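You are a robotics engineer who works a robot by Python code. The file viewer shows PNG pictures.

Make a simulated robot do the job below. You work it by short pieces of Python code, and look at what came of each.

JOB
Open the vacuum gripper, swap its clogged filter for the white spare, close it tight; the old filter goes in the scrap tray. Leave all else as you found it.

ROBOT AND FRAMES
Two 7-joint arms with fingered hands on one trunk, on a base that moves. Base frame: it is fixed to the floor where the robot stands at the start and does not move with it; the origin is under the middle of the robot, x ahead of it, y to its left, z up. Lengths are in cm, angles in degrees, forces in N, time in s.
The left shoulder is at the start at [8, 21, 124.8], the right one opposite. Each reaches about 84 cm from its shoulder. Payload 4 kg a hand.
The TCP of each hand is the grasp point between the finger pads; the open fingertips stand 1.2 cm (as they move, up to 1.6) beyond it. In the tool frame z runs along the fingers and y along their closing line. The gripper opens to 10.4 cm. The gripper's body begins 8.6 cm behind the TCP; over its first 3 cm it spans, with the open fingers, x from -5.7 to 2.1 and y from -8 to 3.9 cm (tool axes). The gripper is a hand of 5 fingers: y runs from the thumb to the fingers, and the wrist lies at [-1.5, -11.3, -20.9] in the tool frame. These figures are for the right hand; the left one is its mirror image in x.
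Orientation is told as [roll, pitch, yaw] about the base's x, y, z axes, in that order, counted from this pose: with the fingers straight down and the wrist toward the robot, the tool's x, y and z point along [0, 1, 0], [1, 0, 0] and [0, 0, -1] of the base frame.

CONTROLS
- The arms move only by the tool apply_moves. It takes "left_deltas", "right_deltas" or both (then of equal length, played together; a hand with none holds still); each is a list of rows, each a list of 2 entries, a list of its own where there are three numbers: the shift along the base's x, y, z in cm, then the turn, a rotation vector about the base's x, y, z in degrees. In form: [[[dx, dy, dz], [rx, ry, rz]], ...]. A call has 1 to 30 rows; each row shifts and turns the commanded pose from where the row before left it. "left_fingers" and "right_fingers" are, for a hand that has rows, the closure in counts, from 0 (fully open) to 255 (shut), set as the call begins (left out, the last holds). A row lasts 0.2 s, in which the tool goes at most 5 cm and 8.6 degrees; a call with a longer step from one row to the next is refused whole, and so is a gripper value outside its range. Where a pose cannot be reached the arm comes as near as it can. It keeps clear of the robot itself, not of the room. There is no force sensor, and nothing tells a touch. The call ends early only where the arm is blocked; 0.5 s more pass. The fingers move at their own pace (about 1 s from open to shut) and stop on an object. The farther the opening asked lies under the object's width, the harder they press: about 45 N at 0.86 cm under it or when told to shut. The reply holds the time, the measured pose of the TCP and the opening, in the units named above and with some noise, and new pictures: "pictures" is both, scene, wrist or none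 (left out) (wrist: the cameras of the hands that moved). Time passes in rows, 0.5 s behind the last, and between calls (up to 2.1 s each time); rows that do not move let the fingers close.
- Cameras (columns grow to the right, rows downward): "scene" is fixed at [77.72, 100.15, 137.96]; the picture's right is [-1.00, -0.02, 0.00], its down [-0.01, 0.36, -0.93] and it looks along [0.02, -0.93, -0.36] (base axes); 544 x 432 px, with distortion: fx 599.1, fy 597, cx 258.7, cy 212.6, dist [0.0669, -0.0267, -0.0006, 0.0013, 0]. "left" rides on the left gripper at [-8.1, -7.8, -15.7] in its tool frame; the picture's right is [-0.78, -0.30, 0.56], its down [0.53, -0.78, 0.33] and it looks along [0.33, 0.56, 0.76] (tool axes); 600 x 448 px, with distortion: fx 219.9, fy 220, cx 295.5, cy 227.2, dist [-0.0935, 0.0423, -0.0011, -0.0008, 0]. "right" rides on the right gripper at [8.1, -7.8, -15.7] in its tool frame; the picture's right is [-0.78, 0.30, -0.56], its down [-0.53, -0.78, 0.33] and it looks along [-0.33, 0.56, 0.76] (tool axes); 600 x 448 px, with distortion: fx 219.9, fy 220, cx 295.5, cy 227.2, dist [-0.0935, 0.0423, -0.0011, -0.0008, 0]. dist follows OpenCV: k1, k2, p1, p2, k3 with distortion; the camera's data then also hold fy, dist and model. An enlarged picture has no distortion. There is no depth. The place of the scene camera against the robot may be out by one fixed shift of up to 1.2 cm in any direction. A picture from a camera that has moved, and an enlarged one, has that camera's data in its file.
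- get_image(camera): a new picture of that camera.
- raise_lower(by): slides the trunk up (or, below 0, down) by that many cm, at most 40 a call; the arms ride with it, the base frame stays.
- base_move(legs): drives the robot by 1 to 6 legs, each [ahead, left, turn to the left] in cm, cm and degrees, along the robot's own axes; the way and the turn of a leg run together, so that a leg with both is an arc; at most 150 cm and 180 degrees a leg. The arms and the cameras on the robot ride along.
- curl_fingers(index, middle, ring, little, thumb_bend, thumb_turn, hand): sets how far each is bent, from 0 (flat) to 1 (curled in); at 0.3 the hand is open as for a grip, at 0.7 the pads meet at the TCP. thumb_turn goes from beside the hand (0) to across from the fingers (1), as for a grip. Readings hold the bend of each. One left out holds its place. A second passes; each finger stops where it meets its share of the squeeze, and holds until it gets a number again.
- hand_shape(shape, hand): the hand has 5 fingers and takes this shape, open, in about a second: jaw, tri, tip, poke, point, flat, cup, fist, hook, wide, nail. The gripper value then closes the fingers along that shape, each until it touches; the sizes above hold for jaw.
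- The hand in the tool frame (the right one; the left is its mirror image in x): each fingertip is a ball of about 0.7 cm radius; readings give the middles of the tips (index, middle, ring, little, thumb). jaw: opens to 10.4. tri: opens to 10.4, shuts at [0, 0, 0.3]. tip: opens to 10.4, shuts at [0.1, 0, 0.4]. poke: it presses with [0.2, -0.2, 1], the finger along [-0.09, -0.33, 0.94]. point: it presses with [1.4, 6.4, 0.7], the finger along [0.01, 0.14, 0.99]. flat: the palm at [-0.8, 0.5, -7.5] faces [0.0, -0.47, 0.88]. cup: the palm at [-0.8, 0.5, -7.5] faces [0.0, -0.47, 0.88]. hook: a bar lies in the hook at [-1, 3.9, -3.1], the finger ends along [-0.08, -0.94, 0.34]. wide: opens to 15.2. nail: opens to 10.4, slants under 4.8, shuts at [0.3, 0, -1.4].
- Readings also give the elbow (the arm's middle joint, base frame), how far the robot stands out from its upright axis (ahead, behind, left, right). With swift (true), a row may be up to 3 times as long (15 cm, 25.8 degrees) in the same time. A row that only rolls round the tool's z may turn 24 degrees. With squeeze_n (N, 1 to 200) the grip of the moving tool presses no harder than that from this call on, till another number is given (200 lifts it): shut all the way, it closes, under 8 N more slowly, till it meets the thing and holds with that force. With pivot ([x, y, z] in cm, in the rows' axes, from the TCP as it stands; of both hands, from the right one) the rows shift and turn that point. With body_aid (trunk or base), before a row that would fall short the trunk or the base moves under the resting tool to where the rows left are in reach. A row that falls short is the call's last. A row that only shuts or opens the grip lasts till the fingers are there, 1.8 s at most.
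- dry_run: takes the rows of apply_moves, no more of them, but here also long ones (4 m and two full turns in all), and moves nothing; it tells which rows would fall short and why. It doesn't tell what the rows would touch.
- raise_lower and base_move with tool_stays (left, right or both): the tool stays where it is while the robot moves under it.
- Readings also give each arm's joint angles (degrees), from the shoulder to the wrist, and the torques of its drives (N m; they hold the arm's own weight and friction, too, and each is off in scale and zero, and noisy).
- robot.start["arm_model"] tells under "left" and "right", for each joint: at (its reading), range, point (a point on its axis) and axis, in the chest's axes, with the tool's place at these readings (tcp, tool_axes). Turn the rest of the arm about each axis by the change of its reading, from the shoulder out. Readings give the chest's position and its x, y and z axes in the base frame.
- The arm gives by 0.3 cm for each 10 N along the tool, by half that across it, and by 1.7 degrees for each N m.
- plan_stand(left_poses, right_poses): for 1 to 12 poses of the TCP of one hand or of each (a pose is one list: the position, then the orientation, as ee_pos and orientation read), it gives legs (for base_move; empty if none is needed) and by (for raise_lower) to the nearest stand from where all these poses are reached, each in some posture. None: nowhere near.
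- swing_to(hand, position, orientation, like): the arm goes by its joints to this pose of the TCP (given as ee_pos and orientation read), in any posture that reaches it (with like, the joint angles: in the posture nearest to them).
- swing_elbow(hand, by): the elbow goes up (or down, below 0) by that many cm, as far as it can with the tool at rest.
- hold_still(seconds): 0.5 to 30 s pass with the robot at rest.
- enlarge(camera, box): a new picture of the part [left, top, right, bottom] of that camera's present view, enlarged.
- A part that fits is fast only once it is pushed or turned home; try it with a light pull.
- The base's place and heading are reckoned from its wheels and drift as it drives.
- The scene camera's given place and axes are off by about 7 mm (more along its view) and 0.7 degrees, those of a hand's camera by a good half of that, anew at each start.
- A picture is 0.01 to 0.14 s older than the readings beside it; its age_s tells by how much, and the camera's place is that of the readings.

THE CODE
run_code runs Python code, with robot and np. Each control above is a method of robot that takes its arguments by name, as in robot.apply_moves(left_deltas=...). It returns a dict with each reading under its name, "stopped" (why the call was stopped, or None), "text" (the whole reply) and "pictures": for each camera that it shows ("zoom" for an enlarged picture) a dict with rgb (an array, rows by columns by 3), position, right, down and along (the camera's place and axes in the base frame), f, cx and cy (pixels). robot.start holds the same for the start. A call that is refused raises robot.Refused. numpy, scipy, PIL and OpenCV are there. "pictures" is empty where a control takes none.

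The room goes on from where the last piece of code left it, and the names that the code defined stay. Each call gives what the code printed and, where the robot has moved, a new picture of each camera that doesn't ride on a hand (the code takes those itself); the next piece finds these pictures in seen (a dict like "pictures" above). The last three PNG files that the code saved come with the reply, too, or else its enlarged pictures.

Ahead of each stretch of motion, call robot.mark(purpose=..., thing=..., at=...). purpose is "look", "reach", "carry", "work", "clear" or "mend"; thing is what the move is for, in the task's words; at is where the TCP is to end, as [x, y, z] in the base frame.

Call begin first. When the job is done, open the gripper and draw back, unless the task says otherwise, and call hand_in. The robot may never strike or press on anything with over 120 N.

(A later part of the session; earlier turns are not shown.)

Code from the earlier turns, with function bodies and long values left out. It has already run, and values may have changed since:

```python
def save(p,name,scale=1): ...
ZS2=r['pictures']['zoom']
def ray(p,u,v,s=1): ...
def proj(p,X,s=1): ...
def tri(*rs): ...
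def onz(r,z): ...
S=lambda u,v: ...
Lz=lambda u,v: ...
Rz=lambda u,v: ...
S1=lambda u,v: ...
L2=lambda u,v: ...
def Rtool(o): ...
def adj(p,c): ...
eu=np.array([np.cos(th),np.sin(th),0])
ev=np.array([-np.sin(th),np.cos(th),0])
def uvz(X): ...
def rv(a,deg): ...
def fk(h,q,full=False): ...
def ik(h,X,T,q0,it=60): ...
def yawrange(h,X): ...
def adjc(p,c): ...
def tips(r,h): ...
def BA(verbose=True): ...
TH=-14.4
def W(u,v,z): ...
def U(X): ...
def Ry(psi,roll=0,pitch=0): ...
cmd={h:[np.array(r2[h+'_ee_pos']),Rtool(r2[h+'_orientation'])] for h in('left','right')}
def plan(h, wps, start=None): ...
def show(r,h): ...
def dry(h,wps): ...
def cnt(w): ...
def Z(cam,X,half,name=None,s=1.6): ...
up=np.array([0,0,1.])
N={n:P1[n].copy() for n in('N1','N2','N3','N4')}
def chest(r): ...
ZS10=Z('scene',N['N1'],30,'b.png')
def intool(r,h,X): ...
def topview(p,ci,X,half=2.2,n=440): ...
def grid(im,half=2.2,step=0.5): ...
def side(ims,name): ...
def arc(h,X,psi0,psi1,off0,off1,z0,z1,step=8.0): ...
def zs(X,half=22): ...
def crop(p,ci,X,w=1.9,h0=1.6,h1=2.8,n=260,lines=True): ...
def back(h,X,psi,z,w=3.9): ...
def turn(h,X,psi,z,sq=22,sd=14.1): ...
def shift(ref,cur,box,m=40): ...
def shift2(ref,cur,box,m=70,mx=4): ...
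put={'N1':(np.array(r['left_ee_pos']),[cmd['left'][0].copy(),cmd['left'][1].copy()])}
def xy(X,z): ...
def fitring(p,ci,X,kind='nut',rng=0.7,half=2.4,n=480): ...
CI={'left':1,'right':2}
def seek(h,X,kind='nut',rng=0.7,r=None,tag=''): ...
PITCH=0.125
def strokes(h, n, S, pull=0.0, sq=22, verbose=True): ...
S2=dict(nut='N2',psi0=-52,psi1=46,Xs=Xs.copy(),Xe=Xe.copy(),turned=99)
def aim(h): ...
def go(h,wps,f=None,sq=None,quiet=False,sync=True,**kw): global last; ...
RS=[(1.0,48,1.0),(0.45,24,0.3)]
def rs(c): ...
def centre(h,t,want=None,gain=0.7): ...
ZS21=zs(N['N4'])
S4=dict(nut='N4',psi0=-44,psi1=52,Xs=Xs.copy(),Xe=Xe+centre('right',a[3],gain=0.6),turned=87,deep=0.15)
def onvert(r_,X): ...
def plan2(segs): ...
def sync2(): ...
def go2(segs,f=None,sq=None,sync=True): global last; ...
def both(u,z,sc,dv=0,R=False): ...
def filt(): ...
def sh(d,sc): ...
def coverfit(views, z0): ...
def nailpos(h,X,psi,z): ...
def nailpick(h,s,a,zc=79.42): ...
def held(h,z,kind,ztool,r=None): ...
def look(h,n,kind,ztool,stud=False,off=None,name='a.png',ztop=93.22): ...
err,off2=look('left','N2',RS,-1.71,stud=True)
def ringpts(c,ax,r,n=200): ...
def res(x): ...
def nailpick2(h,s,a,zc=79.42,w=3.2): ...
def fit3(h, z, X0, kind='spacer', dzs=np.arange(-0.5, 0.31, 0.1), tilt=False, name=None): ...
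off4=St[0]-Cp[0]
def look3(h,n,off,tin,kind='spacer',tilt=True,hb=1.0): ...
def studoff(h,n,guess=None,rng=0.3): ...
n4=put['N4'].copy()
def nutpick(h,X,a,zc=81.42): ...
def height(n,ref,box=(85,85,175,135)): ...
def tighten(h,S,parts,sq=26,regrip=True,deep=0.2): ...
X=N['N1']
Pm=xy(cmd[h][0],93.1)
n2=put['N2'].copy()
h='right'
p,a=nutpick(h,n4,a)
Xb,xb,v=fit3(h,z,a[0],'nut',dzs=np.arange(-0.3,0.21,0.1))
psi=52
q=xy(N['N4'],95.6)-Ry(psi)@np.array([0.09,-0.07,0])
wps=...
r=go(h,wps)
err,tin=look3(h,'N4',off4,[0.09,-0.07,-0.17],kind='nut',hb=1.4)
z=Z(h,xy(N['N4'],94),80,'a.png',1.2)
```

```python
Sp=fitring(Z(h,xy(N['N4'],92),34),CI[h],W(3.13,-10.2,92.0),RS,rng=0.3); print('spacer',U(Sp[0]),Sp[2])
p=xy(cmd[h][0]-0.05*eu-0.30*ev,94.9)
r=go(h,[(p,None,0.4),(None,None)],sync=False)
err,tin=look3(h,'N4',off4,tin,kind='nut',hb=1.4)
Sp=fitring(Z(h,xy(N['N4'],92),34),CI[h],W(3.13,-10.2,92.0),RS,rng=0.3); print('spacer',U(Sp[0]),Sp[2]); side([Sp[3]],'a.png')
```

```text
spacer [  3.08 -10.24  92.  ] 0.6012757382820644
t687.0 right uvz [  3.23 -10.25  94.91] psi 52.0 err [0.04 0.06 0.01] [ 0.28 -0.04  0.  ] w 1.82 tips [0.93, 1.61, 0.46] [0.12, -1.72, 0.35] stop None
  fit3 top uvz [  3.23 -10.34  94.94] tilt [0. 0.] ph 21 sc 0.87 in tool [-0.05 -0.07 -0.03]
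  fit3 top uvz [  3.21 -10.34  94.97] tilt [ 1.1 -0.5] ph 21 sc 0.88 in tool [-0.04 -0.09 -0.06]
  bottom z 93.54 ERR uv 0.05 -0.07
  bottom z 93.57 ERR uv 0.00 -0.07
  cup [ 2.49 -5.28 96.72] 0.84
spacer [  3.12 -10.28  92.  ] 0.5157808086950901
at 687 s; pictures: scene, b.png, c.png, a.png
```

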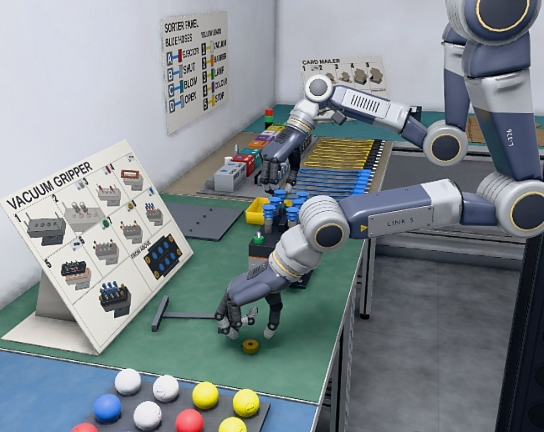

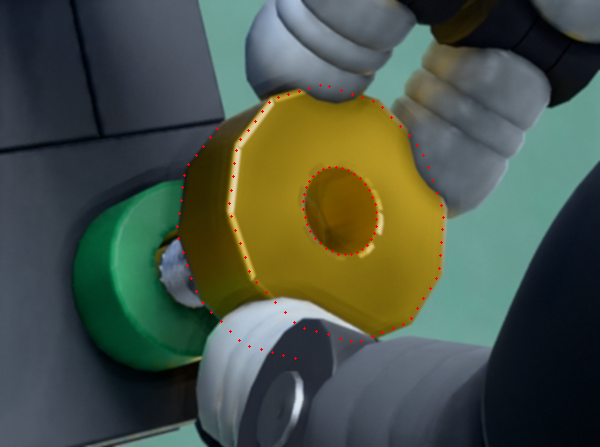

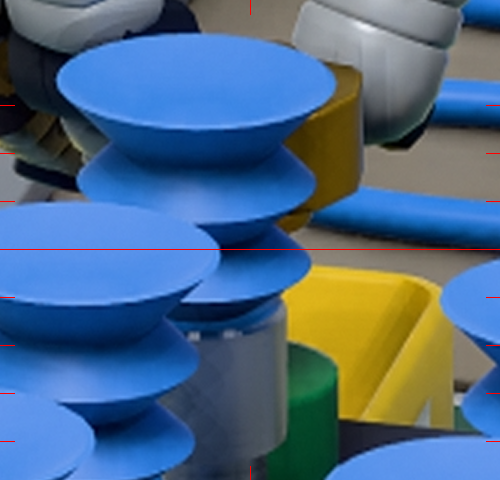

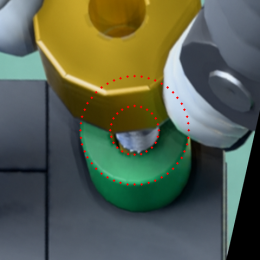

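```python
p=p-0.05*eu+0.04*ev
r=go(h,[(xy(p,93.66),None,0.21),(None,None)],sync=False)
err,tin=look3(h,'N4',off4,tin,kind='nut',hb=1.4)
```

```text
t688.9 right uvz [  3.12 -10.14  93.9 ] psi 52.0 err [0.   0.13 0.24] [ 0.26 -0.18  0.  ] w 1.75 tips [0.79, 1.56, 0.37] [0.12, -1.72, 0.35] stop None
  fit3 top uvz [  3.21 -10.3   93.62] tilt [0. 0.] ph 21 sc 0.88 in tool [-0.16 -0.08  0.28]
  fit3 top uvz [  3.19 -10.3   93.64] tilt [-0.1  1.2] ph 21 sc 0.89 in tool [-0.15 -0.09  0.26]
  bottom z 92.22 ERR uv 0.08 0.01
  bottom z 92.24 ERR uv 0.06 -0.02
  cup [ 2.44 -5.33 96.72] 0.91
at 689 s; pictures: scene, b.png, c.png
```

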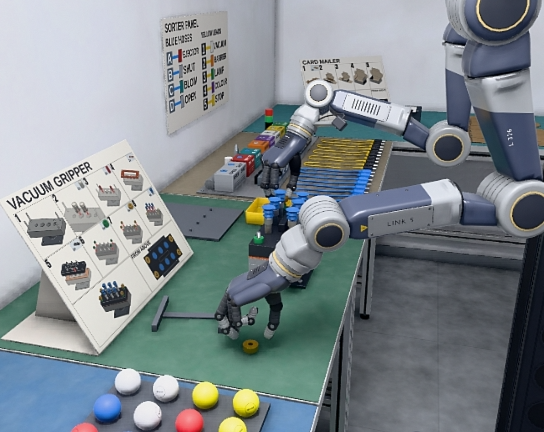

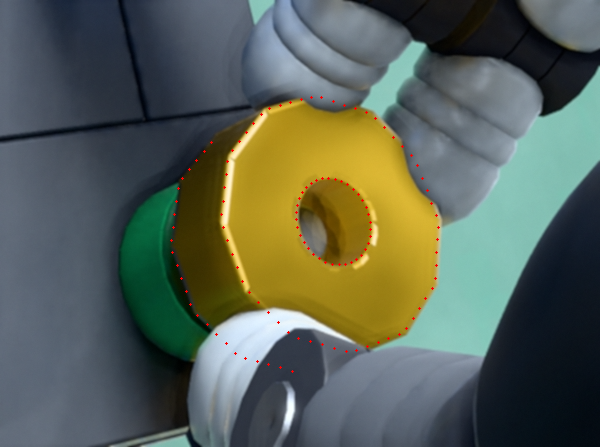

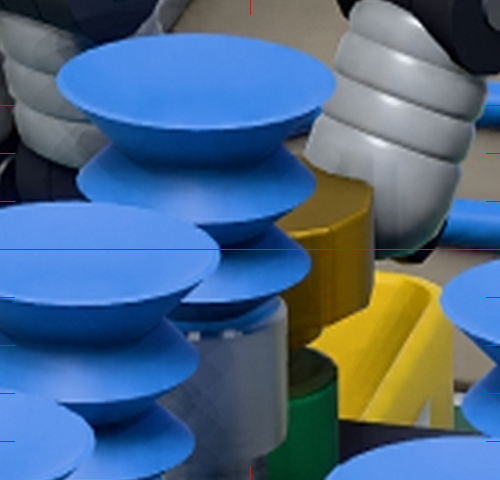

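```python
print(U(p),U(S4['Xe']),U(S4['Xs']))
robot.mark(purpose='work',thing='screw the back right nut down',at=list(xy(N['N4'],93.3)))
T4=dict(nut='N4',psi0=52,psi1=-44,Xs=S4['Xe'].copy(),Xe=S4['Xs'].copy(),turned=1125.,deep=0.17)
r=go(h,[(xy(T4['Xe'],93.58),Ry(-44),4,12.1),(None,None)],sq=16,sync=False)
Xm,ph,v,t=seek(h,xy(N['N4'],93.8),'nut')
c0=crop(zs(N['N4'],22),0,N['N4'],lines=False); r4=crop(ZS21,0,N['N4'],lines=False)
tv=strokes(h,3,T4,sq=18); side([v]+tv,'a.png')
c1=crop(zs(N['N4'],22),0,N['N4'],lines=False); side([r4,c0,c1],'c.png')
```

```text
[  3.15 -10.28  94.9 ] [  3.08 -10.6   95.85] [ 2.99 -9.94 98.3 ]
t691.1 right uvz [  2.97 -10.18  93.78] psi -44.1 err [-0.08 -0.23  0.2 ] [-0.48 -0.18 -0.1 ] w 1.74 tips [0.94, 1.45, 0.38] [-0.01, -1.55, 0.13] stop None
   seen uvz [  3.08 -10.03  93.8 ] phase 22 score 0.62 in tool [ 0.19 -0.03 -0.02]
t697.2 turned 1043 slip -14 ph 18>26 sc 0.93 0.65 start [ 0.25  0.17 -0.14] end [-0.03  0.09 -0.15] w 1.91 psi -44.0 zerr 0.02
t703.9 turned 957 slip -10 ph 21>25 sc 0.92 0.64 start [-0.09  0.12 -0.09] end [ 0.05 -0.05 -0.14] w 2.16 psi -43.8 zerr 0.03
t710.1 turned 869 slip -8 ph 22>24 sc 0.89 0.67 start [ 0.11  0.16 -0.18] end [ 0.07 -0.03 -0.23] w 1.66 psi -43.6 zerr -0.06
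at 710 s; pictures: scene, a.png, c.png
```

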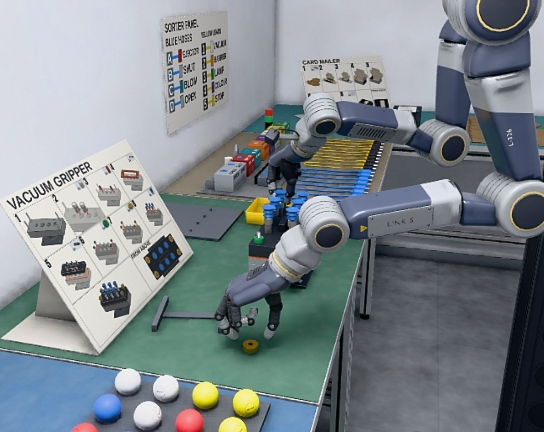

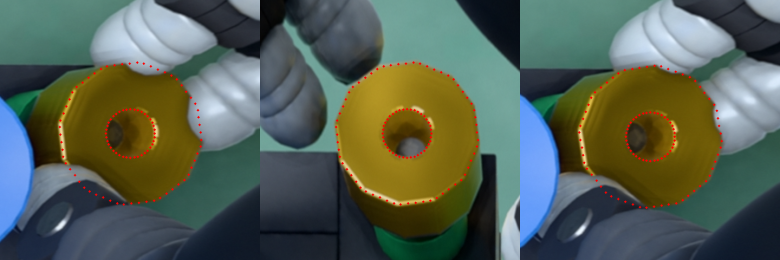

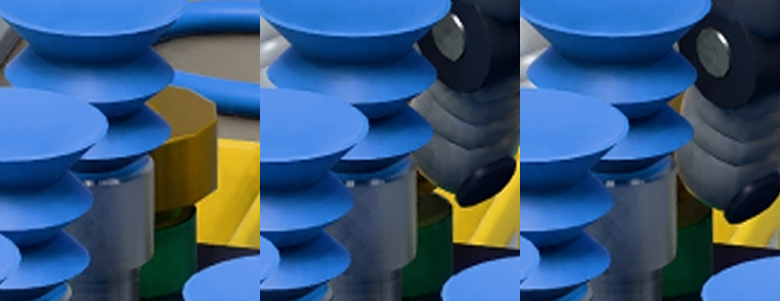

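```python
def strokes2(h,n,S,ref,box,sq=18):
    d=S['psi0']-S['psi1']; X=N[S['nut']]; cs=[ref]
    for k in range(n):
        rise=max(0,S['turned'])/360*PITCH; zg=X[2]+rise-S['deep']
        r=back(h,S['Xs'],S['psi0'],zg)
        z=Z(h,X,50); Xm,ph0,sc,v=fitring(z,CI[h],X+rise*up); t=intool(r,h,Xm)
        c=crop(zs(X,22),0,X,lines=False); hx,hz,hc=shift2(ref,c,box,m=40,mx=3); cs.append(c)
        if sc>0.6: S['Xs']=S['Xs']+centre(h,t,gain=0.5)
        dz=-d/360*PITCH
        r=go(h,[(None,None),(None,None),(xy(S['Xe'],zg+dz),Ry(S['psi1']),4,14.3)],f=255,sq=sq,quiet=True)
        z=Z(h,X,50); Xm,ph1,sc1,v1=fitring(z,CI[h],X+(rise+dz)*up); t1=intool(r,h,Xm)
        if sc1>0.6: S['Xe']=S['Xe']+centre(h,t1,gain=0.4)
        print(f"t{r['t']} before: h {hz:.3f} ({hz/PITCH*360:.0f} deg, corr {hc:.2f}) book {S['turned']:.0f} ph {ph0:.0f}>{ph1:.0f} sc {sc:.2f} {sc1:.2f} start",t,'end',t1,'w',r[h+'_grip_width'],'psi %.1f'%(r[h+'_orientation'][2]-TH))
        S['turned']-=d-6
    side([cs[0],cs[1],cs[-1]],'c.png'); side([v,v1],'a.png')
BX4=(176,118,212,212)
strokes2(h,4,T4,r4,BX4)
```

```text
t716.0 before: h 0.306 (882 deg, corr 0.72) book 869 ph 23>26 sc 0.91 0.69 start [ 0.01 -0.09 -0.08] end [-0.04 -0.08 -0.27] w 1.72 psi -43.8
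t722.4 before: h 0.275 (791 deg, corr 0.72) book 779 ph 24>27 sc 0.92 0.67 start [ 0.01  0.2  -0.16] end [-0.01  0.41 -0.4 ] w 1.75 psi -43.7
t728.3 before: h 0.240 (692 deg, corr 0.72) book 689 ph 25>25 sc 0.92 0.69 start [-0.05 -0.07 -0.14] end [ 0.02 -0.06 -0.27] w 1.85 psi -43.5
t734.0 before: h 0.203 (584 deg, corr 0.74) book 599 ph 24>24 sc 0.91 0.65 start [-0.11 -0.14 -0.32] end [-0.09 -0.28 -0.22] w 1.41 psi -44.0
at 734 s; pictures: scene, c.png, a.png
```

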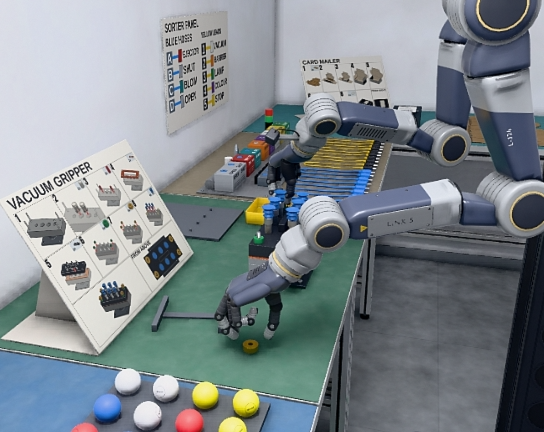

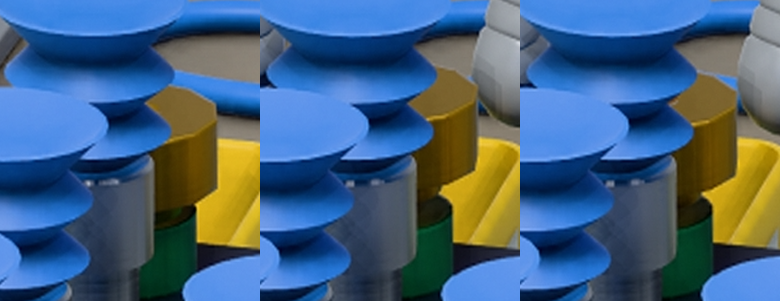

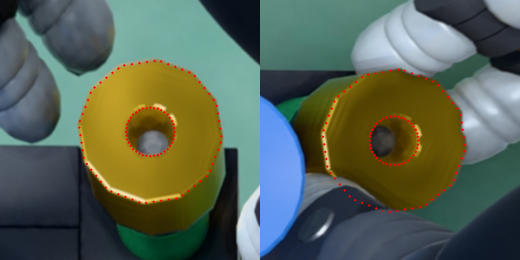

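```python
strokes2(h,5,T4,r4,BX4)
```

```text
t740.0 before: h 0.164 (471 deg, corr 0.78) book 509 ph 23>25 sc 0.92 0.66 start [ 0.18 -0.08 -0.2 ] end [-0.06 -0.09 -0.33] w 1.77 psi -43.8
t745.9 before: h 0.129 (371 deg, corr 0.83) book 419 ph 24>24 sc 0.93 0.69 start [ 0.09 -0.17 -0.2 ] end [-0.11 -0.1  -0.14] w 1.89 psi -43.8
t752.1 before: h 0.097 (279 deg, corr 0.88) book 329 ph 23>24 sc 0.92 0.71 start [ 0.02  0.06 -0.27] end [ 0.1   0.13 -0.29] w 2.01 psi -44.0
t758.2 before: h 0.067 (194 deg, corr 0.93) book 239 ph 23>25 sc 0.93 0.68 start [ 0.06  0.08 -0.3 ] end [-0.18  0.13 -0.26] w 1.95 psi -43.6
t764.1 before: h 0.039 (112 deg, corr 0.97) book 149 ph 24>20 sc 0.92 0.64 start [-0.3   0.03 -0.21] end [-0.06  0.06 -0.26] w 1.74 psi -43.7
at 764 s; pictures: scene, c.png, a.png
```

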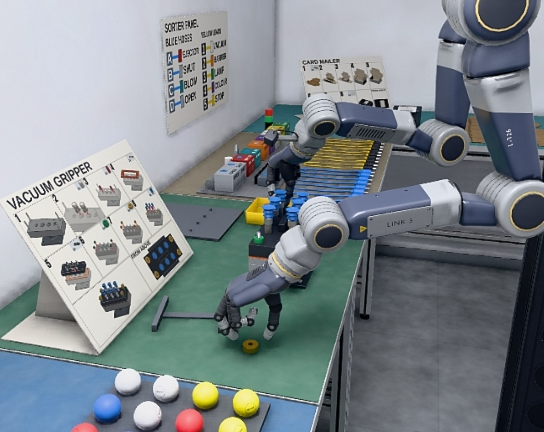

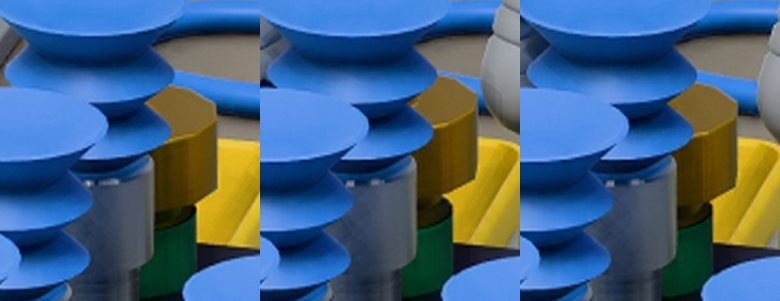

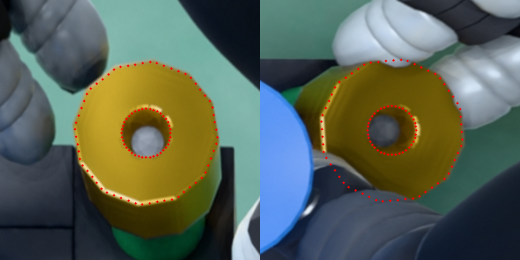

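```python
def final(h,S,ref,box,sq=23,steps=(16,16,16,14,14,14),deep=0.28,regrip=True,ps=None,prev=None):
    X=N[S['nut']]; zg=X[2]-deep; ims=[]
    if regrip:
        r=go(h,[(None,None),(None,None),(xy(S['Xs'],zg),Ry(S['psi0']),4,20.5),(None,None)],f=cnt(3.9),quiet=True)
        Xm,prev,v,t=seek(h,X,'nut',tag='open'); c=crop(zs(X,22),0,X,lines=False); print('  height',shift2(ref,c,box,m=40,mx=3)); side([ref,c],'c.png')
        S['Xs']=S['Xs']+centre(h,t,gain=0.6)
        r=go(h,[(xy(S['Xs'],zg),None),(None,None),(None,None),(None,None)],f=255,sq=sq,quiet=True,sync=False); Xm,prev,v,t=seek(h,X,'nut',tag='gripped'); ps=S['psi0']
    still=0
    for st in steps:
        ps-=st; f=(S['psi0']-ps)/(S['psi0']-S['psi1']); P=xy(S['Xs']*(1-f)+S['Xe']*f,zg)
        r=go(h,[(P,Ry(ps),4,8.2)],sq=sq,quiet=True,sync=False)
        Xm,ph,v,t=seek(h,X,'nut',tag='cmd %d psi %.1f w %.2f'%(ps,r[h+'_orientation'][2]-TH,r[h+'_grip_width'])); ims.append(v)
        dph=((prev-ph+5)%30)-5; prev=ph; T=r[h+'_fingertips']; print('     followed %.0f'%dph,'tips',T[0],T[1],T[4])
        still=still+st if abs(dph)<=3 else 0
        if still>=28 or abs(T[4][0])>0.65 or T[4][1]>-1.2: break
    side(ims[-3:],'a.png'); return ps,prev,still
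ps,prev,still=final(h,T4,r4,BX4); print(ps,prev,still)
```

```text
open seen uvz [  3.07 -10.36  93.4 ] phase 18 score 0.91 in tool [-0.09  0.06 -0.15]
  height (np.float64(-0.043859649122807015), np.float64(0.007760116492795665), 0.9584976434707642)
  gripped seen uvz [  3.13 -10.32  93.4 ] phase 20 score 0.91 in tool [ 0.07  0.17 -0.35]
  cmd 36 psi 36.6 w 1.72 seen uvz [  2.99 -10.21  93.4 ] phase 13 score 0.89 in tool [ 0.06  0.17 -0.27]
     followed 7 tips [0.99, 1.71, 0.35] [-1.01, 1.51, 0.33] [-0.17, -1.47, 0.16]
  cmd 20 psi 20.4 w 1.67 seen uvz [  2.84 -10.22  93.4 ] phase 25 score 0.88 in tool [ 0.12  0.   -0.26]
     followed 18 tips [0.99, 1.71, 0.35] [-1.01, 1.51, 0.33] [-0.18, -1.55, 0.26]
  cmd 4 psi 4.2 w 1.67 seen uvz [  2.98 -10.21  93.4 ] phase 8 score 0.86 in tool [-0.02  0.06 -0.47]
     followed 17 tips [0.89, 1.71, 0.45] [-1.01, 1.51, 0.33] [-0.18, -1.55, 0.26]
  cmd -10 psi -9.6 w 1.65 seen uvz [  3.02 -10.09  93.4 ] phase 24 score 0.82 in tool [ 0.1   0.01 -0.4 ]
     followed 14 tips [0.9, 1.51, 0.37] [-1.01, 1.51, 0.33] [-0.18, -1.55, 0.26]
  cmd -24 psi -23.7 w 1.57 seen uvz [  3.03 -10.1   93.4 ] phase 12 score 0.72 in tool [ 0.07  0.04 -0.38]
     followed 12 tips [0.9, 1.51, 0.37] [-0.87, 1.59, 0.31] [-0.18, -1.55, 0.26]
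  cmd -38 psi -37.4 w 1.64 seen uvz [  3.02 -10.08  93.4 ] phase 25 score 0.66 in tool [ 0.12 -0.   -0.39]
     followed 17 tips [0.92, 1.76, 0.4] [-0.92, 1.44, 0.31] [0.2, -1.6, 0.29]
-38 25.0 0
at 776 s; pictures: scene, c.png, a.png
```

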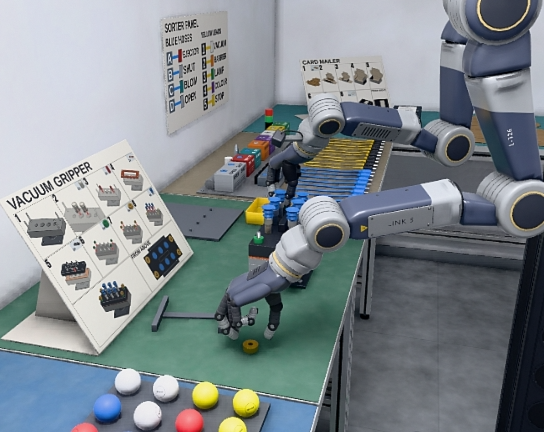

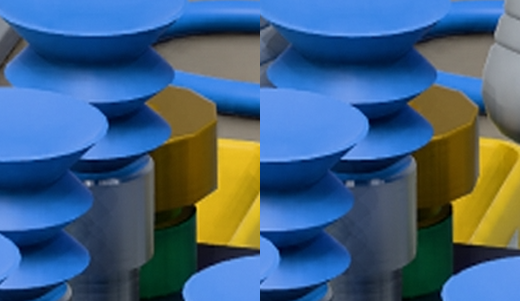

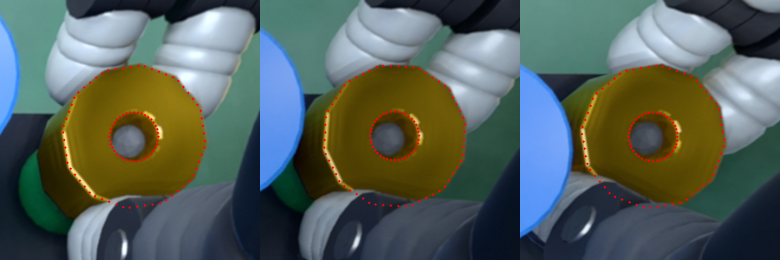

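```python
ps,prev,still=final(h,T4,r4,BX4); print(ps,prev,still)
```

```text
open seen uvz [  3.12 -10.38  93.4 ] phase 23 score 0.93 in tool [-0.18  0.12 -0.28]
  height (np.float64(-0.043859649122807015), np.float64(-0.020045732197008632), 0.9518218636512756)
  gripped seen uvz [  3.03 -10.39  93.4 ] phase 25 score 0.95 in tool [-0.02 -0.14 -0.34]
  cmd 36 psi 36.5 w 1.55 seen uvz [  3.08 -10.31  93.4 ] phase 14 score 0.90 in tool [-0.06 -0.03 -0.28]
     followed 11 tips [0.96, 1.6, 0.36] [-0.95, 1.59, 0.33] [-0.1, -1.59, 0.3]
  cmd 20 psi 20.7 w 1.52 seen uvz [  2.87 -10.16  93.4 ] phase 1 score 0.87 in tool [ 0.07 -0.05 -0.38]
     followed 13 tips [0.96, 1.6, 0.36] [-0.95, 1.59, 0.33] [-0.23, -1.55, 0.26]
  cmd 4 psi 4.8 w 1.51 seen uvz [  2.86 -10.19  93.4 ] phase 14 score 0.82 in tool [-0.03 -0.1  -0.38]
     followed 17 tips [0.96, 1.6, 0.36] [-0.9, 1.55, 0.31] [-0.23, -1.55, 0.26]
  cmd -10 psi -9.2 w 1.59 seen uvz [  3.13 -10.26  93.4 ] phase 7 score 0.79 in tool [-0.18  0.1  -0.4 ]
     followed 7 tips [0.89, 1.63, 0.42] [-0.9, 1.55, 0.31] [-0.3, -1.61, 0.18]
  cmd -24 psi -23.3 w 1.60 seen uvz [ 2.88 -9.92 93.4 ] phase 1 score 0.72 in tool [ 0.19 -0.21 -0.31]
     followed 6 tips [0.89, 1.63, 0.42] [-0.9, 1.55, 0.31] [-0.3, -1.61, 0.18]
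  cmd -38 psi -37.1 w 1.58 seen uvz [ 2.91 -9.99 93.4 ] phase 19 score 0.70 in tool [ 0.04 -0.17 -0.4 ]
     followed 12 tips [0.89, 1.62, 0.39] [-0.9, 1.55, 0.31] [-0.39, -1.58, 0.08]
-38 19.0 0
at 786 s; pictures: scene, c.png, a.png
```

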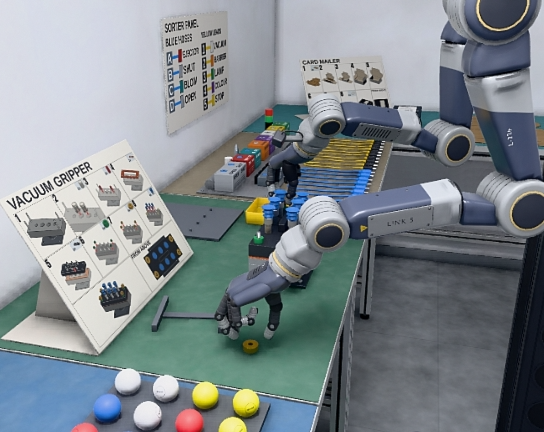

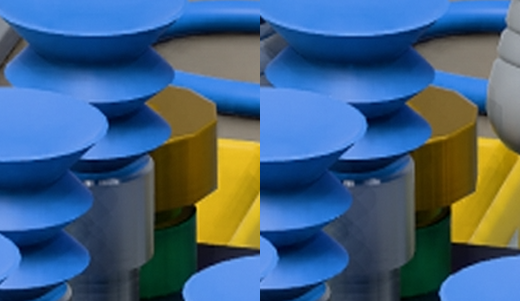

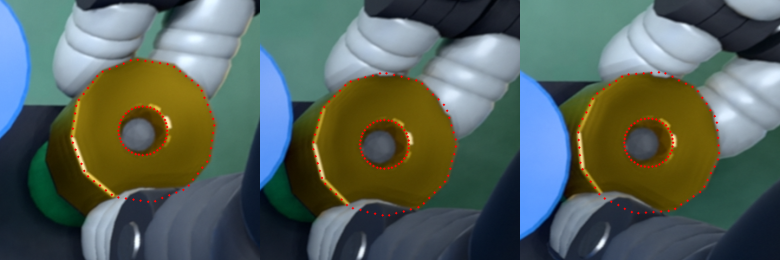

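```python
ps,prev,still=final(h,T4,r4,BX4,steps=(16,14,14)); print(ps,prev,still)
cA=crop(ZS21,0,N['N4'],lines=False,w=3.8,h0=4,h1=4,n=520); cB=crop(zs(N['N4'],22),0,N['N4'],lines=False,w=3.8,h0=4,h1=4,n=520); side([cA,cB],'b.png')
print('cup',shift2(cA,cB,(130,30,300,110),m=20,mx=6))
```

```text
open seen uvz [  2.99 -10.28  93.4 ] phase 21 score 0.91 in tool [ 0.2  -0.07 -0.24]
  height (np.float64(-0.043859649122807015), np.float64(-0.028237812765683344), 0.9494211077690125)
  gripped seen uvz [  3.15 -10.28  93.4 ] phase 21 score 0.93 in tool [-0.14  0.06 -0.27]
  cmd 36 psi 37.2 w 1.60 seen uvz [  2.89 -10.16  93.4 ] phase 21 score 0.85 in tool [-0.21 -0.08 -0.27]
     followed 0 tips [0.84, 1.4, 0.41] [-0.9, 1.76, 0.43] [-0.19, -1.53, 0.14]
  cmd 22 psi 23.0 w 1.46 seen uvz [  2.98 -10.24  93.4 ] phase 23 score 0.81 in tool [-0.43  0.08 -0.22]
     followed -2 tips [0.92, 1.22, 0.33] [-0.55, 1.87, 0.37] [-0.45, -1.59, 0.21]
22 23.0 30
cup (np.float64(0.0), np.float64(-0.001162724318908669), 0.8646435141563416)
at 792 s; pictures: scene, c.png, a.png, b.png
```

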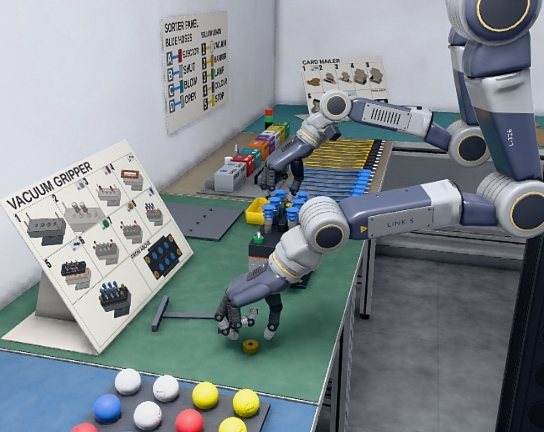

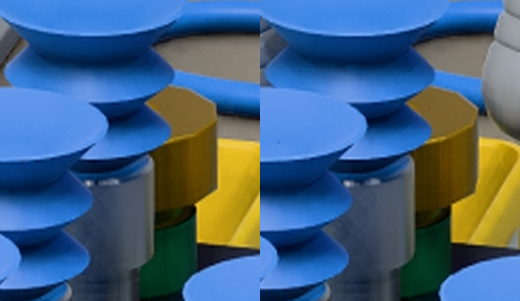

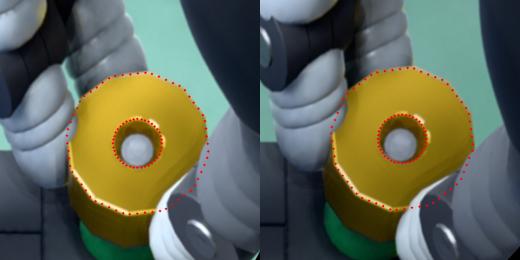

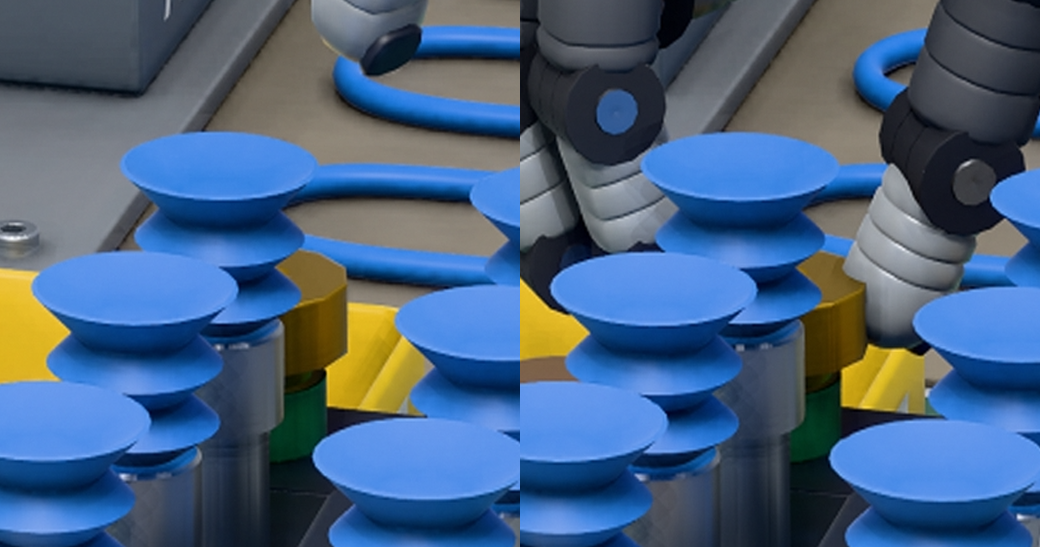

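```python
X=N['N4']
robot.mark(purpose='clear',thing='tight back right nut',at=list(xy(X,96)))
r=go(h,[(None,None)],f=cnt(4.1),sync=False)
Xm,ph,v,t=seek(h,X,'nut',tag='released')
n3=put['N3'].copy()
robot.mark(purpose='reach',thing='nut for the front right stud',at=list(xy(n3,83.8)))
r=go(h,[(xy(cmd[h][0],95.6),None,2.6),(W(1.5,-14.5,96),Ry(15),4),(W(-5.2,-18.8,92),Ry(3),4.5),(xy(n3,83.8),Ry(0),4.1)])
c=crop(zs(X,22),0,X,lines=False); print('N4 height',shift2(r4,c,BX4,m=40,mx=4))
h='left'
a=seek(h,n2,'nut')
robot.mark(purpose='reach',thing='nut for the back left stud',at=list(xy(n2,81.42)))
p,a=nutpick(h,n2,a,zc=81.38)
```

```text
t794.3 right uvz [  2.96 -10.21  93.21] psi 22.6 err [-0.04 -0.03  0.09] [-0.06 -0.31  0.6 ] w 3.98 tips [0.87, 2.76, 0.44] [-0.16, -2.88, 0.32] stop None
  released seen uvz [  2.9  -10.34  93.4 ] phase 21 score 0.90 in tool [-0.1  -0.11 -0.19]
t796.3 right uvz [ -6.11 -18.74  84.03] psi 0.8 err [-0.06  0.09  0.23] [-0.1   0.02  0.8 ] w 3.98 tips [0.87, 2.76, 0.44] [-0.16, -2.88, 0.32] stop None
N4 height (np.float64(-0.05847953216374269), np.float64(-0.034021020197031786), 0.9649149775505066)
   seen uvz [-1.5  31.16 81.55] phase 18 score 0.97 in tool [0.08 0.2  2.2 ]
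t797.7 left uvz [-1.44 31.02 81.49] psi 8.0 err [-0.12 -0.09  0.11] [-0.02 -0.2  -0.  ] w 4.22 tips [-0.71, 2.79, 0.4] [-0.05, -2.97, 0.33] stop None
   seen uvz [-1.48 31.16 81.55] phase 18 score 0.95 in tool [ 0.14 -0.03 -0.06]
t799.6 left uvz [-1.47 31.02 81.48] psi 8.0 err [-0.15 -0.09  0.1 ] [-0.01 -0.1   0.  ] w 1.78 tips [-0.69, 1.6, 0.44] [0.03, -1.78, 0.29] stop None
   seen uvz [-1.57 31.12 81.55] phase 16 score 0.91 in tool [ 0.12 -0.09 -0.07]
at 800 s; pictures: scene, a.png, b.png
```

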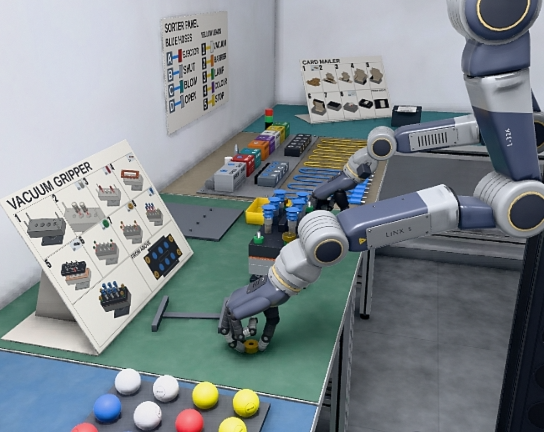

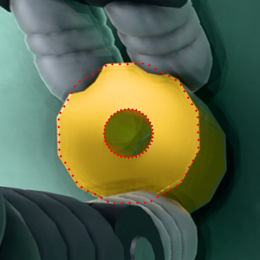

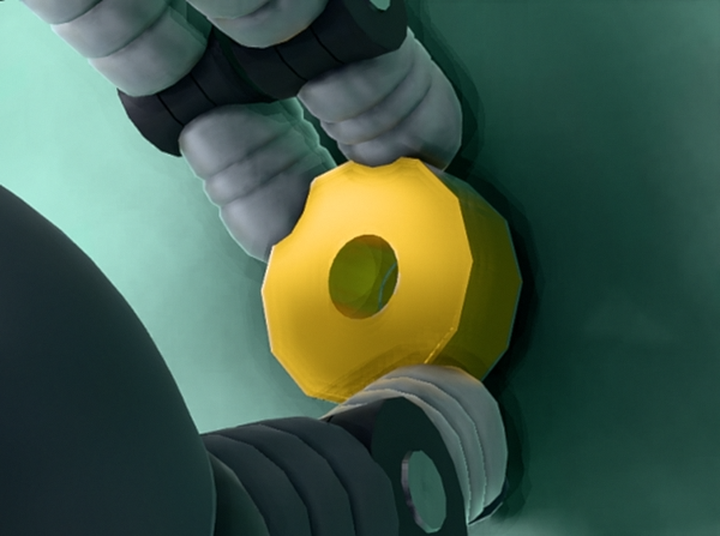

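```python
psi=46
q=xy(N['N2']-0.12*eu,95.6)-Ry(psi)@np.array([0.12,-0.12,0])
robot.mark(purpose='carry',thing='nut onto the back left stud',at=list(xy(q,93.6)))
wps=[(xy(p,83.0),None,0.8),(W(-0.8,28,89.5),Ry(20),3.7),(W(1.6,18.5,95.3),Ry(35),3.9),(xy(q,96.1)+2.2*ev,Ry(psi),3.3),(q,None,2.3),(None,None)]
r=go(h,wps)
err,tin=look3(h,'N2',off2,[0.12,-0.12,-0.05],kind='nut',hb=1.4)
```

```text
resync [-0.09 -0.07  0.01]
t802.7 left uvz [ 3.02  9.99 95.66] psi 45.9 err [-0.09 -0.02  0.06] [ 0.19 -0.12 -0.1 ] w 1.85 tips [-0.69, 1.6, 0.44] [-0.13, -1.79, 0.2] stop None
  fit3 top uvz [ 3.08 10.15 95.72] tilt [0. 0.] ph 24 sc 0.90 in tool [ 0.07  0.16 -0.06]
  fit3 top uvz [ 3.08 10.17 95.69] tilt [ 1.  -0.5] ph 24 sc 0.91 in tool [ 0.08  0.17 -0.03]
  bottom z 94.32 ERR uv 0.08 0.08
  bottom z 94.29 ERR uv 0.05 0.12
  cup [ 2.38  5.08 96.73] 0.99
at 803 s; pictures: scene, b.png, c.png
```

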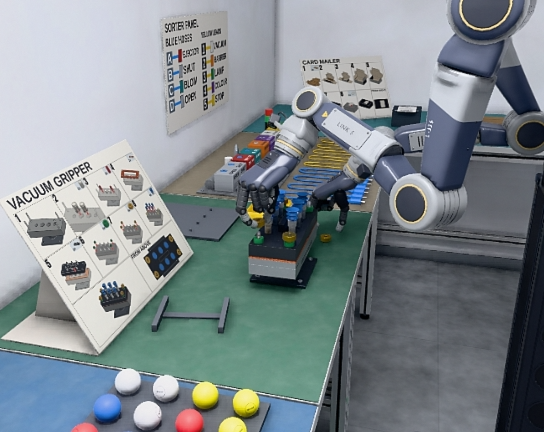

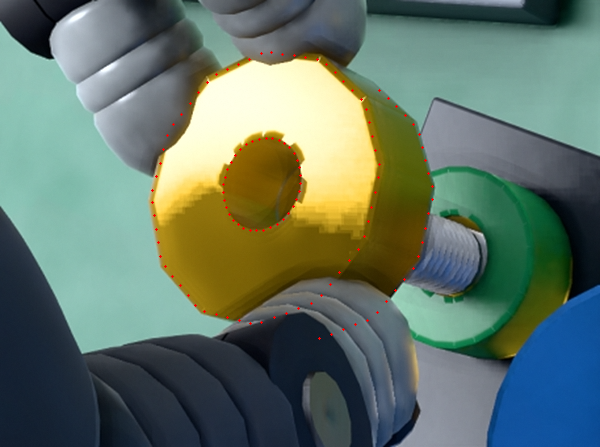

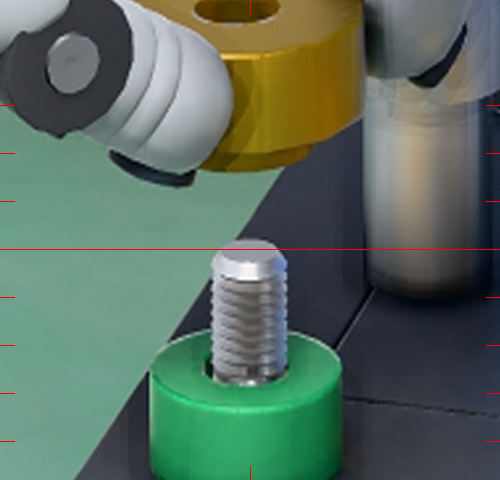

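```python
p=xy(cmd[h][0]-0.09*eu-0.08*ev,94.8)
r=go(h,[(p,None,0.4),(None,None)],sync=False)
err,tin=look3(h,'N2',off2,tin,kind='nut',hb=1.4)
if np.linalg.norm(err)<0.16:
    p=p-0.7*err
    r=go(h,[(xy(p,93.62),None,0.21),(None,None)],sync=False)
    err,tin=look3(h,'N2',off2,tin,kind='nut',hb=1.4)
```

```text
t804.0 left uvz [ 3.08 10.05 94.95] psi 45.9 err [0.09 0.08 0.15] [ 0.1  -0.17 -0.1 ] w 1.56 tips [-0.92, 1.56, 0.34] [0.13, -1.79, 0.25] stop None
  fit3 top uvz [ 2.89 10.15 94.84] tilt [0. 0.] ph 22 sc 0.85 in tool [ 0.21 -0.06  0.11]
  fit3 top uvz [ 2.9  10.13 94.88] tilt [0.6 2.6] ph 20 sc 0.86 in tool [ 0.19 -0.07  0.07]
  bottom z 93.44 ERR uv -0.05 0.12
  bottom z 93.48 ERR uv -0.06 0.03
  cup [ 2.32  5.05 96.73] 0.99
t805.6 left uvz [ 3.07 10.01 93.94] psi 45.9 err [0.05 0.1  0.32] [ 0.07 -0.31 -0.1 ] w 1.6 tips [-0.92, 1.56, 0.34] [0.0, -1.91, 0.31] stop None
  fit3 top uvz [ 2.8   9.94 93.98] tilt [0. 0.] ph 21 sc 0.87 in tool [ 0.15 -0.24 -0.04]
  fit3 top uvz [ 2.8   9.97 93.95] tilt [2.2 3.1] ph 24 sc 0.89 in tool [ 0.17 -0.22 -0.01]
  bottom z 92.58 ERR uv 0.03 -0.04
  bottom z 92.55 ERR uv -0.02 -0.08
  cup [ 2.14  4.99 96.73] 0.78
at 806 s; pictures: scene, b.png, c.png
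```

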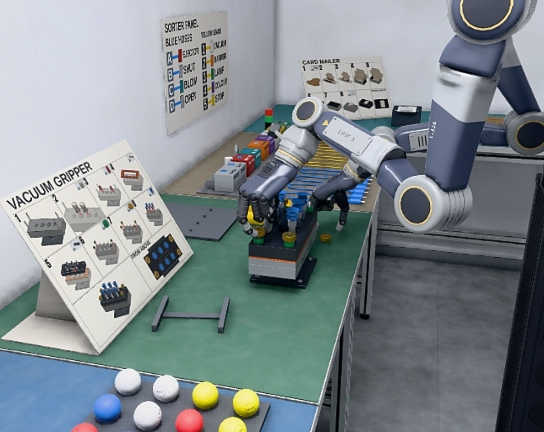

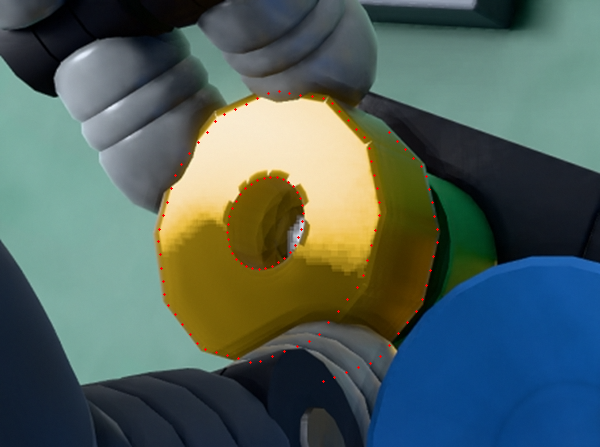

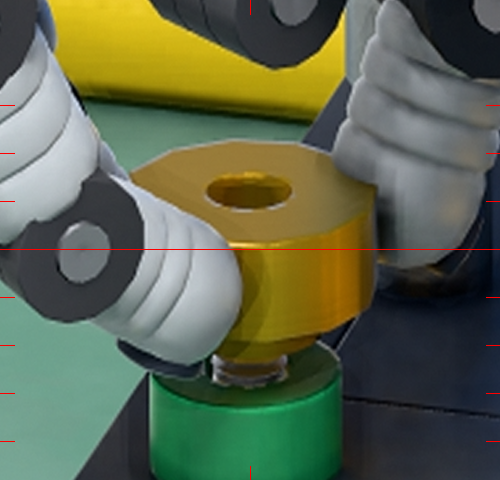

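```python
print(U(p),U(S2['Xe']),U(S2['Xs']))
robot.mark(purpose='work',thing='screw the back left nut down',at=list(xy(N['N2'],93.3)))
T2=dict(nut='N2',psi0=46,psi1=-52,Xs=0.5*(S2['Xe']+p),Xe=0.5*(S2['Xs']+W(3.05,10.0,93)),turned=1125.,deep=0.17)
r=go(h,[(xy(T2['Xe'],93.58),Ry(-52),4,12.3),(None,None)],sq=16,sync=False)
Xm,ph,v,t=seek(h,xy(N['N2'],93.8),'nut')
r2=crop(ZS2,0,N['N2'],lines=False); BX2=(150,100,222,205)
strokes2(h,4,T2,r2,BX2)
```

```text
[ 3.05  9.9  94.8 ] [ 2.92 10.5  93.39] [ 3.32 10.03 93.05]
t807.6 left uvz [ 3.22  9.94 93.67] psi -52.2 err [ 0.02 -0.08  0.09] [-0.46 -0.2  -0.2 ] w 1.74 tips [-0.81, 1.62, 0.35] [-0.11, -1.77, 0.32] stop None
   seen uvz [ 3.17  9.95 93.8 ] phase 23 score 0.76 in tool [-0.04 -0.04 -0.13]
t813.4 before: h 0.405 (1165 deg, corr 0.69) book 1125 ph 23>28 sc 0.86 0.71 start [ 0.22 -0.06  0.01] end [-0.13 -0.18 -0.13] w 1.45 psi -51.9
t819.2 before: h 0.371 (1069 deg, corr 0.67) book 1033 ph 18>20 sc 0.84 0.80 start [-0.17 -0.29 -0.25] end [-0.25 -0.1  -0.18] w 1.79 psi -52.0
t825.3 before: h 0.343 (989 deg, corr 0.69) book 941 ph 21>18 sc 0.88 0.81 start [-0.02 -0.05  0.01] end [-0.27  0.08 -0.05] w 1.78 psi -52.3
t830.8 before: h 0.322 (927 deg, corr 0.69) book 849 ph 18>13 sc 0.88 0.81 start [-0.01  0.01 -0.13] end [ 0.    0.09 -0.18] w 1.76 psi -51.9
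at 831 s; pictures: scene, c.png, a.png
```

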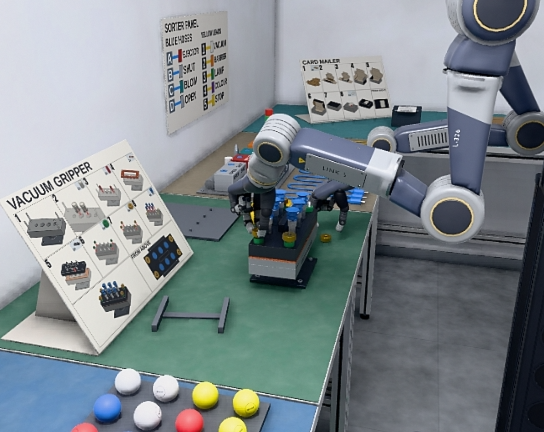

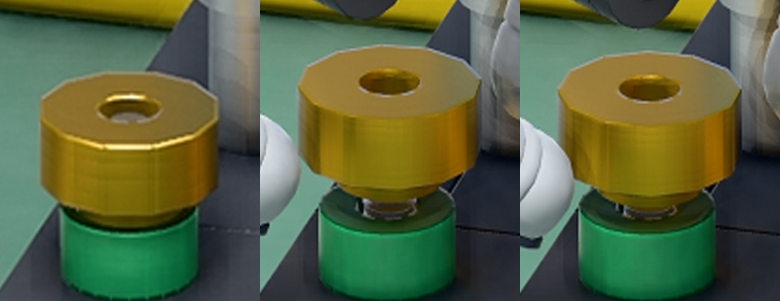

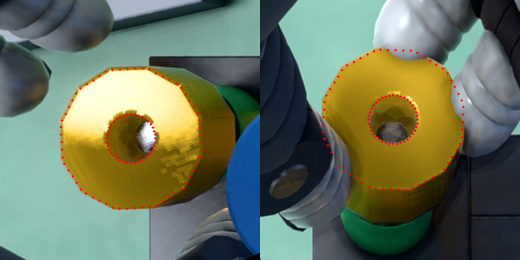

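```python
T2['turned']=810.; BX2=(90,66,200,132)
strokes2(h,8,T2,r2,BX2)
```

```text
t836.6 before: h 0.260 (750 deg, corr 0.68) book 810 ph 16>14 sc 0.85 0.80 start [-0.2  -0.23 -0.16] end [-0.17 -0.09 -0.07] w 1.74 psi -51.9
t842.5 before: h 0.227 (655 deg, corr 0.68) book 718 ph 12>12 sc 0.89 0.79 start [ 0.31  0.2  -0.13] end [ 0.03  0.02 -0.12] w 1.88 psi -51.8
t848.1 before: h 0.194 (560 deg, corr 0.71) book 626 ph 12>7 sc 0.86 0.82 start [-0.16  0.11 -0.11] end [-0.1   0.12 -0.04] w 1.49 psi -52.1
t853.6 before: h 0.163 (468 deg, corr 0.70) book 534 ph 8>22 sc 0.86 0.82 start [ 0.01 -0.27 -0.12] end [ 0.01 -0.06 -0.21] w 1.38 psi -51.7
t859.4 before: h 0.127 (365 deg, corr 0.67) book 442 ph 20>12 sc 0.85 0.84 start [ 0.22 -0.07 -0.12] end [-0.1  -0.12 -0.04] w 1.79 psi -51.6
t865.6 before: h 0.091 (261 deg, corr 0.72) book 350 ph 13>29 sc 0.89 0.75 start [ 0.02 -0.08 -0.04] end [-0.21  0.06  0.04] w 1.61 psi -51.6
t871.7 before: h 0.058 (167 deg, corr 0.74) book 258 ph 9>29 sc 0.90 0.87 start [ 0.09  0.19 -0.25] end [-0.05  0.14 -0.23] w 1.86 psi -51.6
t877.6 before: h 0.029 (82 deg, corr 0.70) book 166 ph 28>27 sc 0.87 0.84 start [ 0.05 -0.01 -0.  ] end [-0.05 -0.01 -0.13] w 1.83 psi -51.8
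at 878 s; pictures: scene, c.png, a.png
```

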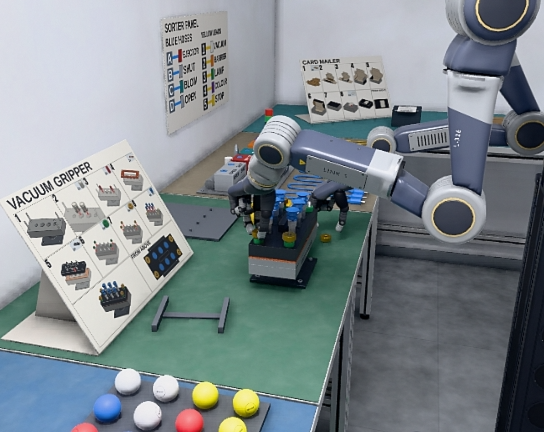

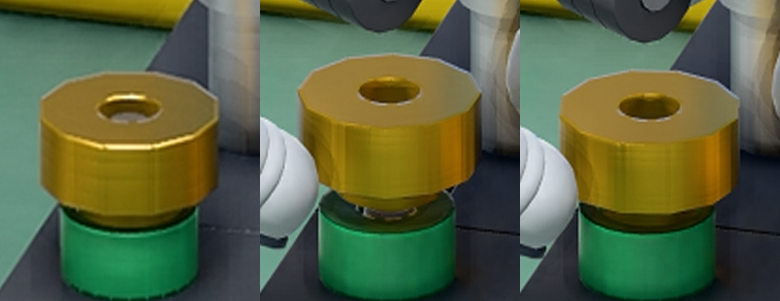

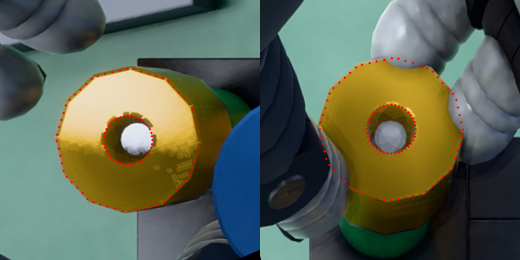

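```python
ps,prev,still=final(h,T2,r2,BX2,steps=(16,16,16,16,16,16)); print(ps,prev,still)
```

```text
open seen uvz [ 2.88 10.13 93.39] phase 25 score 0.90 in tool [ 0.08  0.08 -0.18]
  height (np.float64(0.0), np.float64(-0.0012366479121105015), 0.711966872215271)
  gripped seen uvz [ 2.91 10.18 93.39] phase 3 score 0.88 in tool [-0.16  0.14 -0.35]
  cmd 30 psi 30.3 w 1.57 seen uvz [ 2.89  9.92 93.39] phase 19 score 0.87 in tool [-0.42  0.08 -0.39]
     followed 14 tips [-0.74, 1.87, 0.39] [1.04, 0.99, 0.3] [-0.14, -1.59, 0.21]
  cmd 14 psi 14.3 w 1.54 seen uvz [ 2.79  9.93 93.39] phase 2 score 0.91 in tool [-0.34 -0.14 -0.26]
     followed 17 tips [-0.88, 1.64, 0.45] [0.98, 1.06, 0.28] [0.11, -1.46, 0.25]
  cmd -2 psi -1.7 w 1.53 seen uvz [ 2.97 10.1  93.39] phase 17 score 0.95 in tool [-0.19  0.02 -0.41]
     followed 15 tips [-0.74, 1.61, 0.42] [0.98, 1.06, 0.28] [0.11, -1.46, 0.25]
  cmd -18 psi -17.5 w 1.54 seen uvz [ 3.01  9.95 93.39] phase 3 score 0.91 in tool [-0.41 -0.03 -0.34]
     followed 14 tips [-0.74, 1.61, 0.42] [0.92, 1.14, 0.27] [0.01, -1.48, 0.3]
  cmd -34 psi -33.7 w 1.57 seen uvz [ 3.14 10.01 93.39] phase 15 score 0.88 in tool [-0.26  0.05 -0.39]
     followed 18 tips [-0.74, 1.61, 0.42] [1.03, 1.09, 0.3] [0.01, -1.48, 0.3]
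  cmd -50 psi -49.5 w 1.57 seen uvz [ 3.17  9.9  93.39] phase 1 score 0.87 in tool [-0.33  0.3  -0.39]
     followed 14 tips [-0.74, 1.61, 0.42] [1.03, 1.09, 0.3] [0.01, -1.48, 0.3]
-50 1.0 0
at 890 s; pictures: scene, c.png, a.png
```

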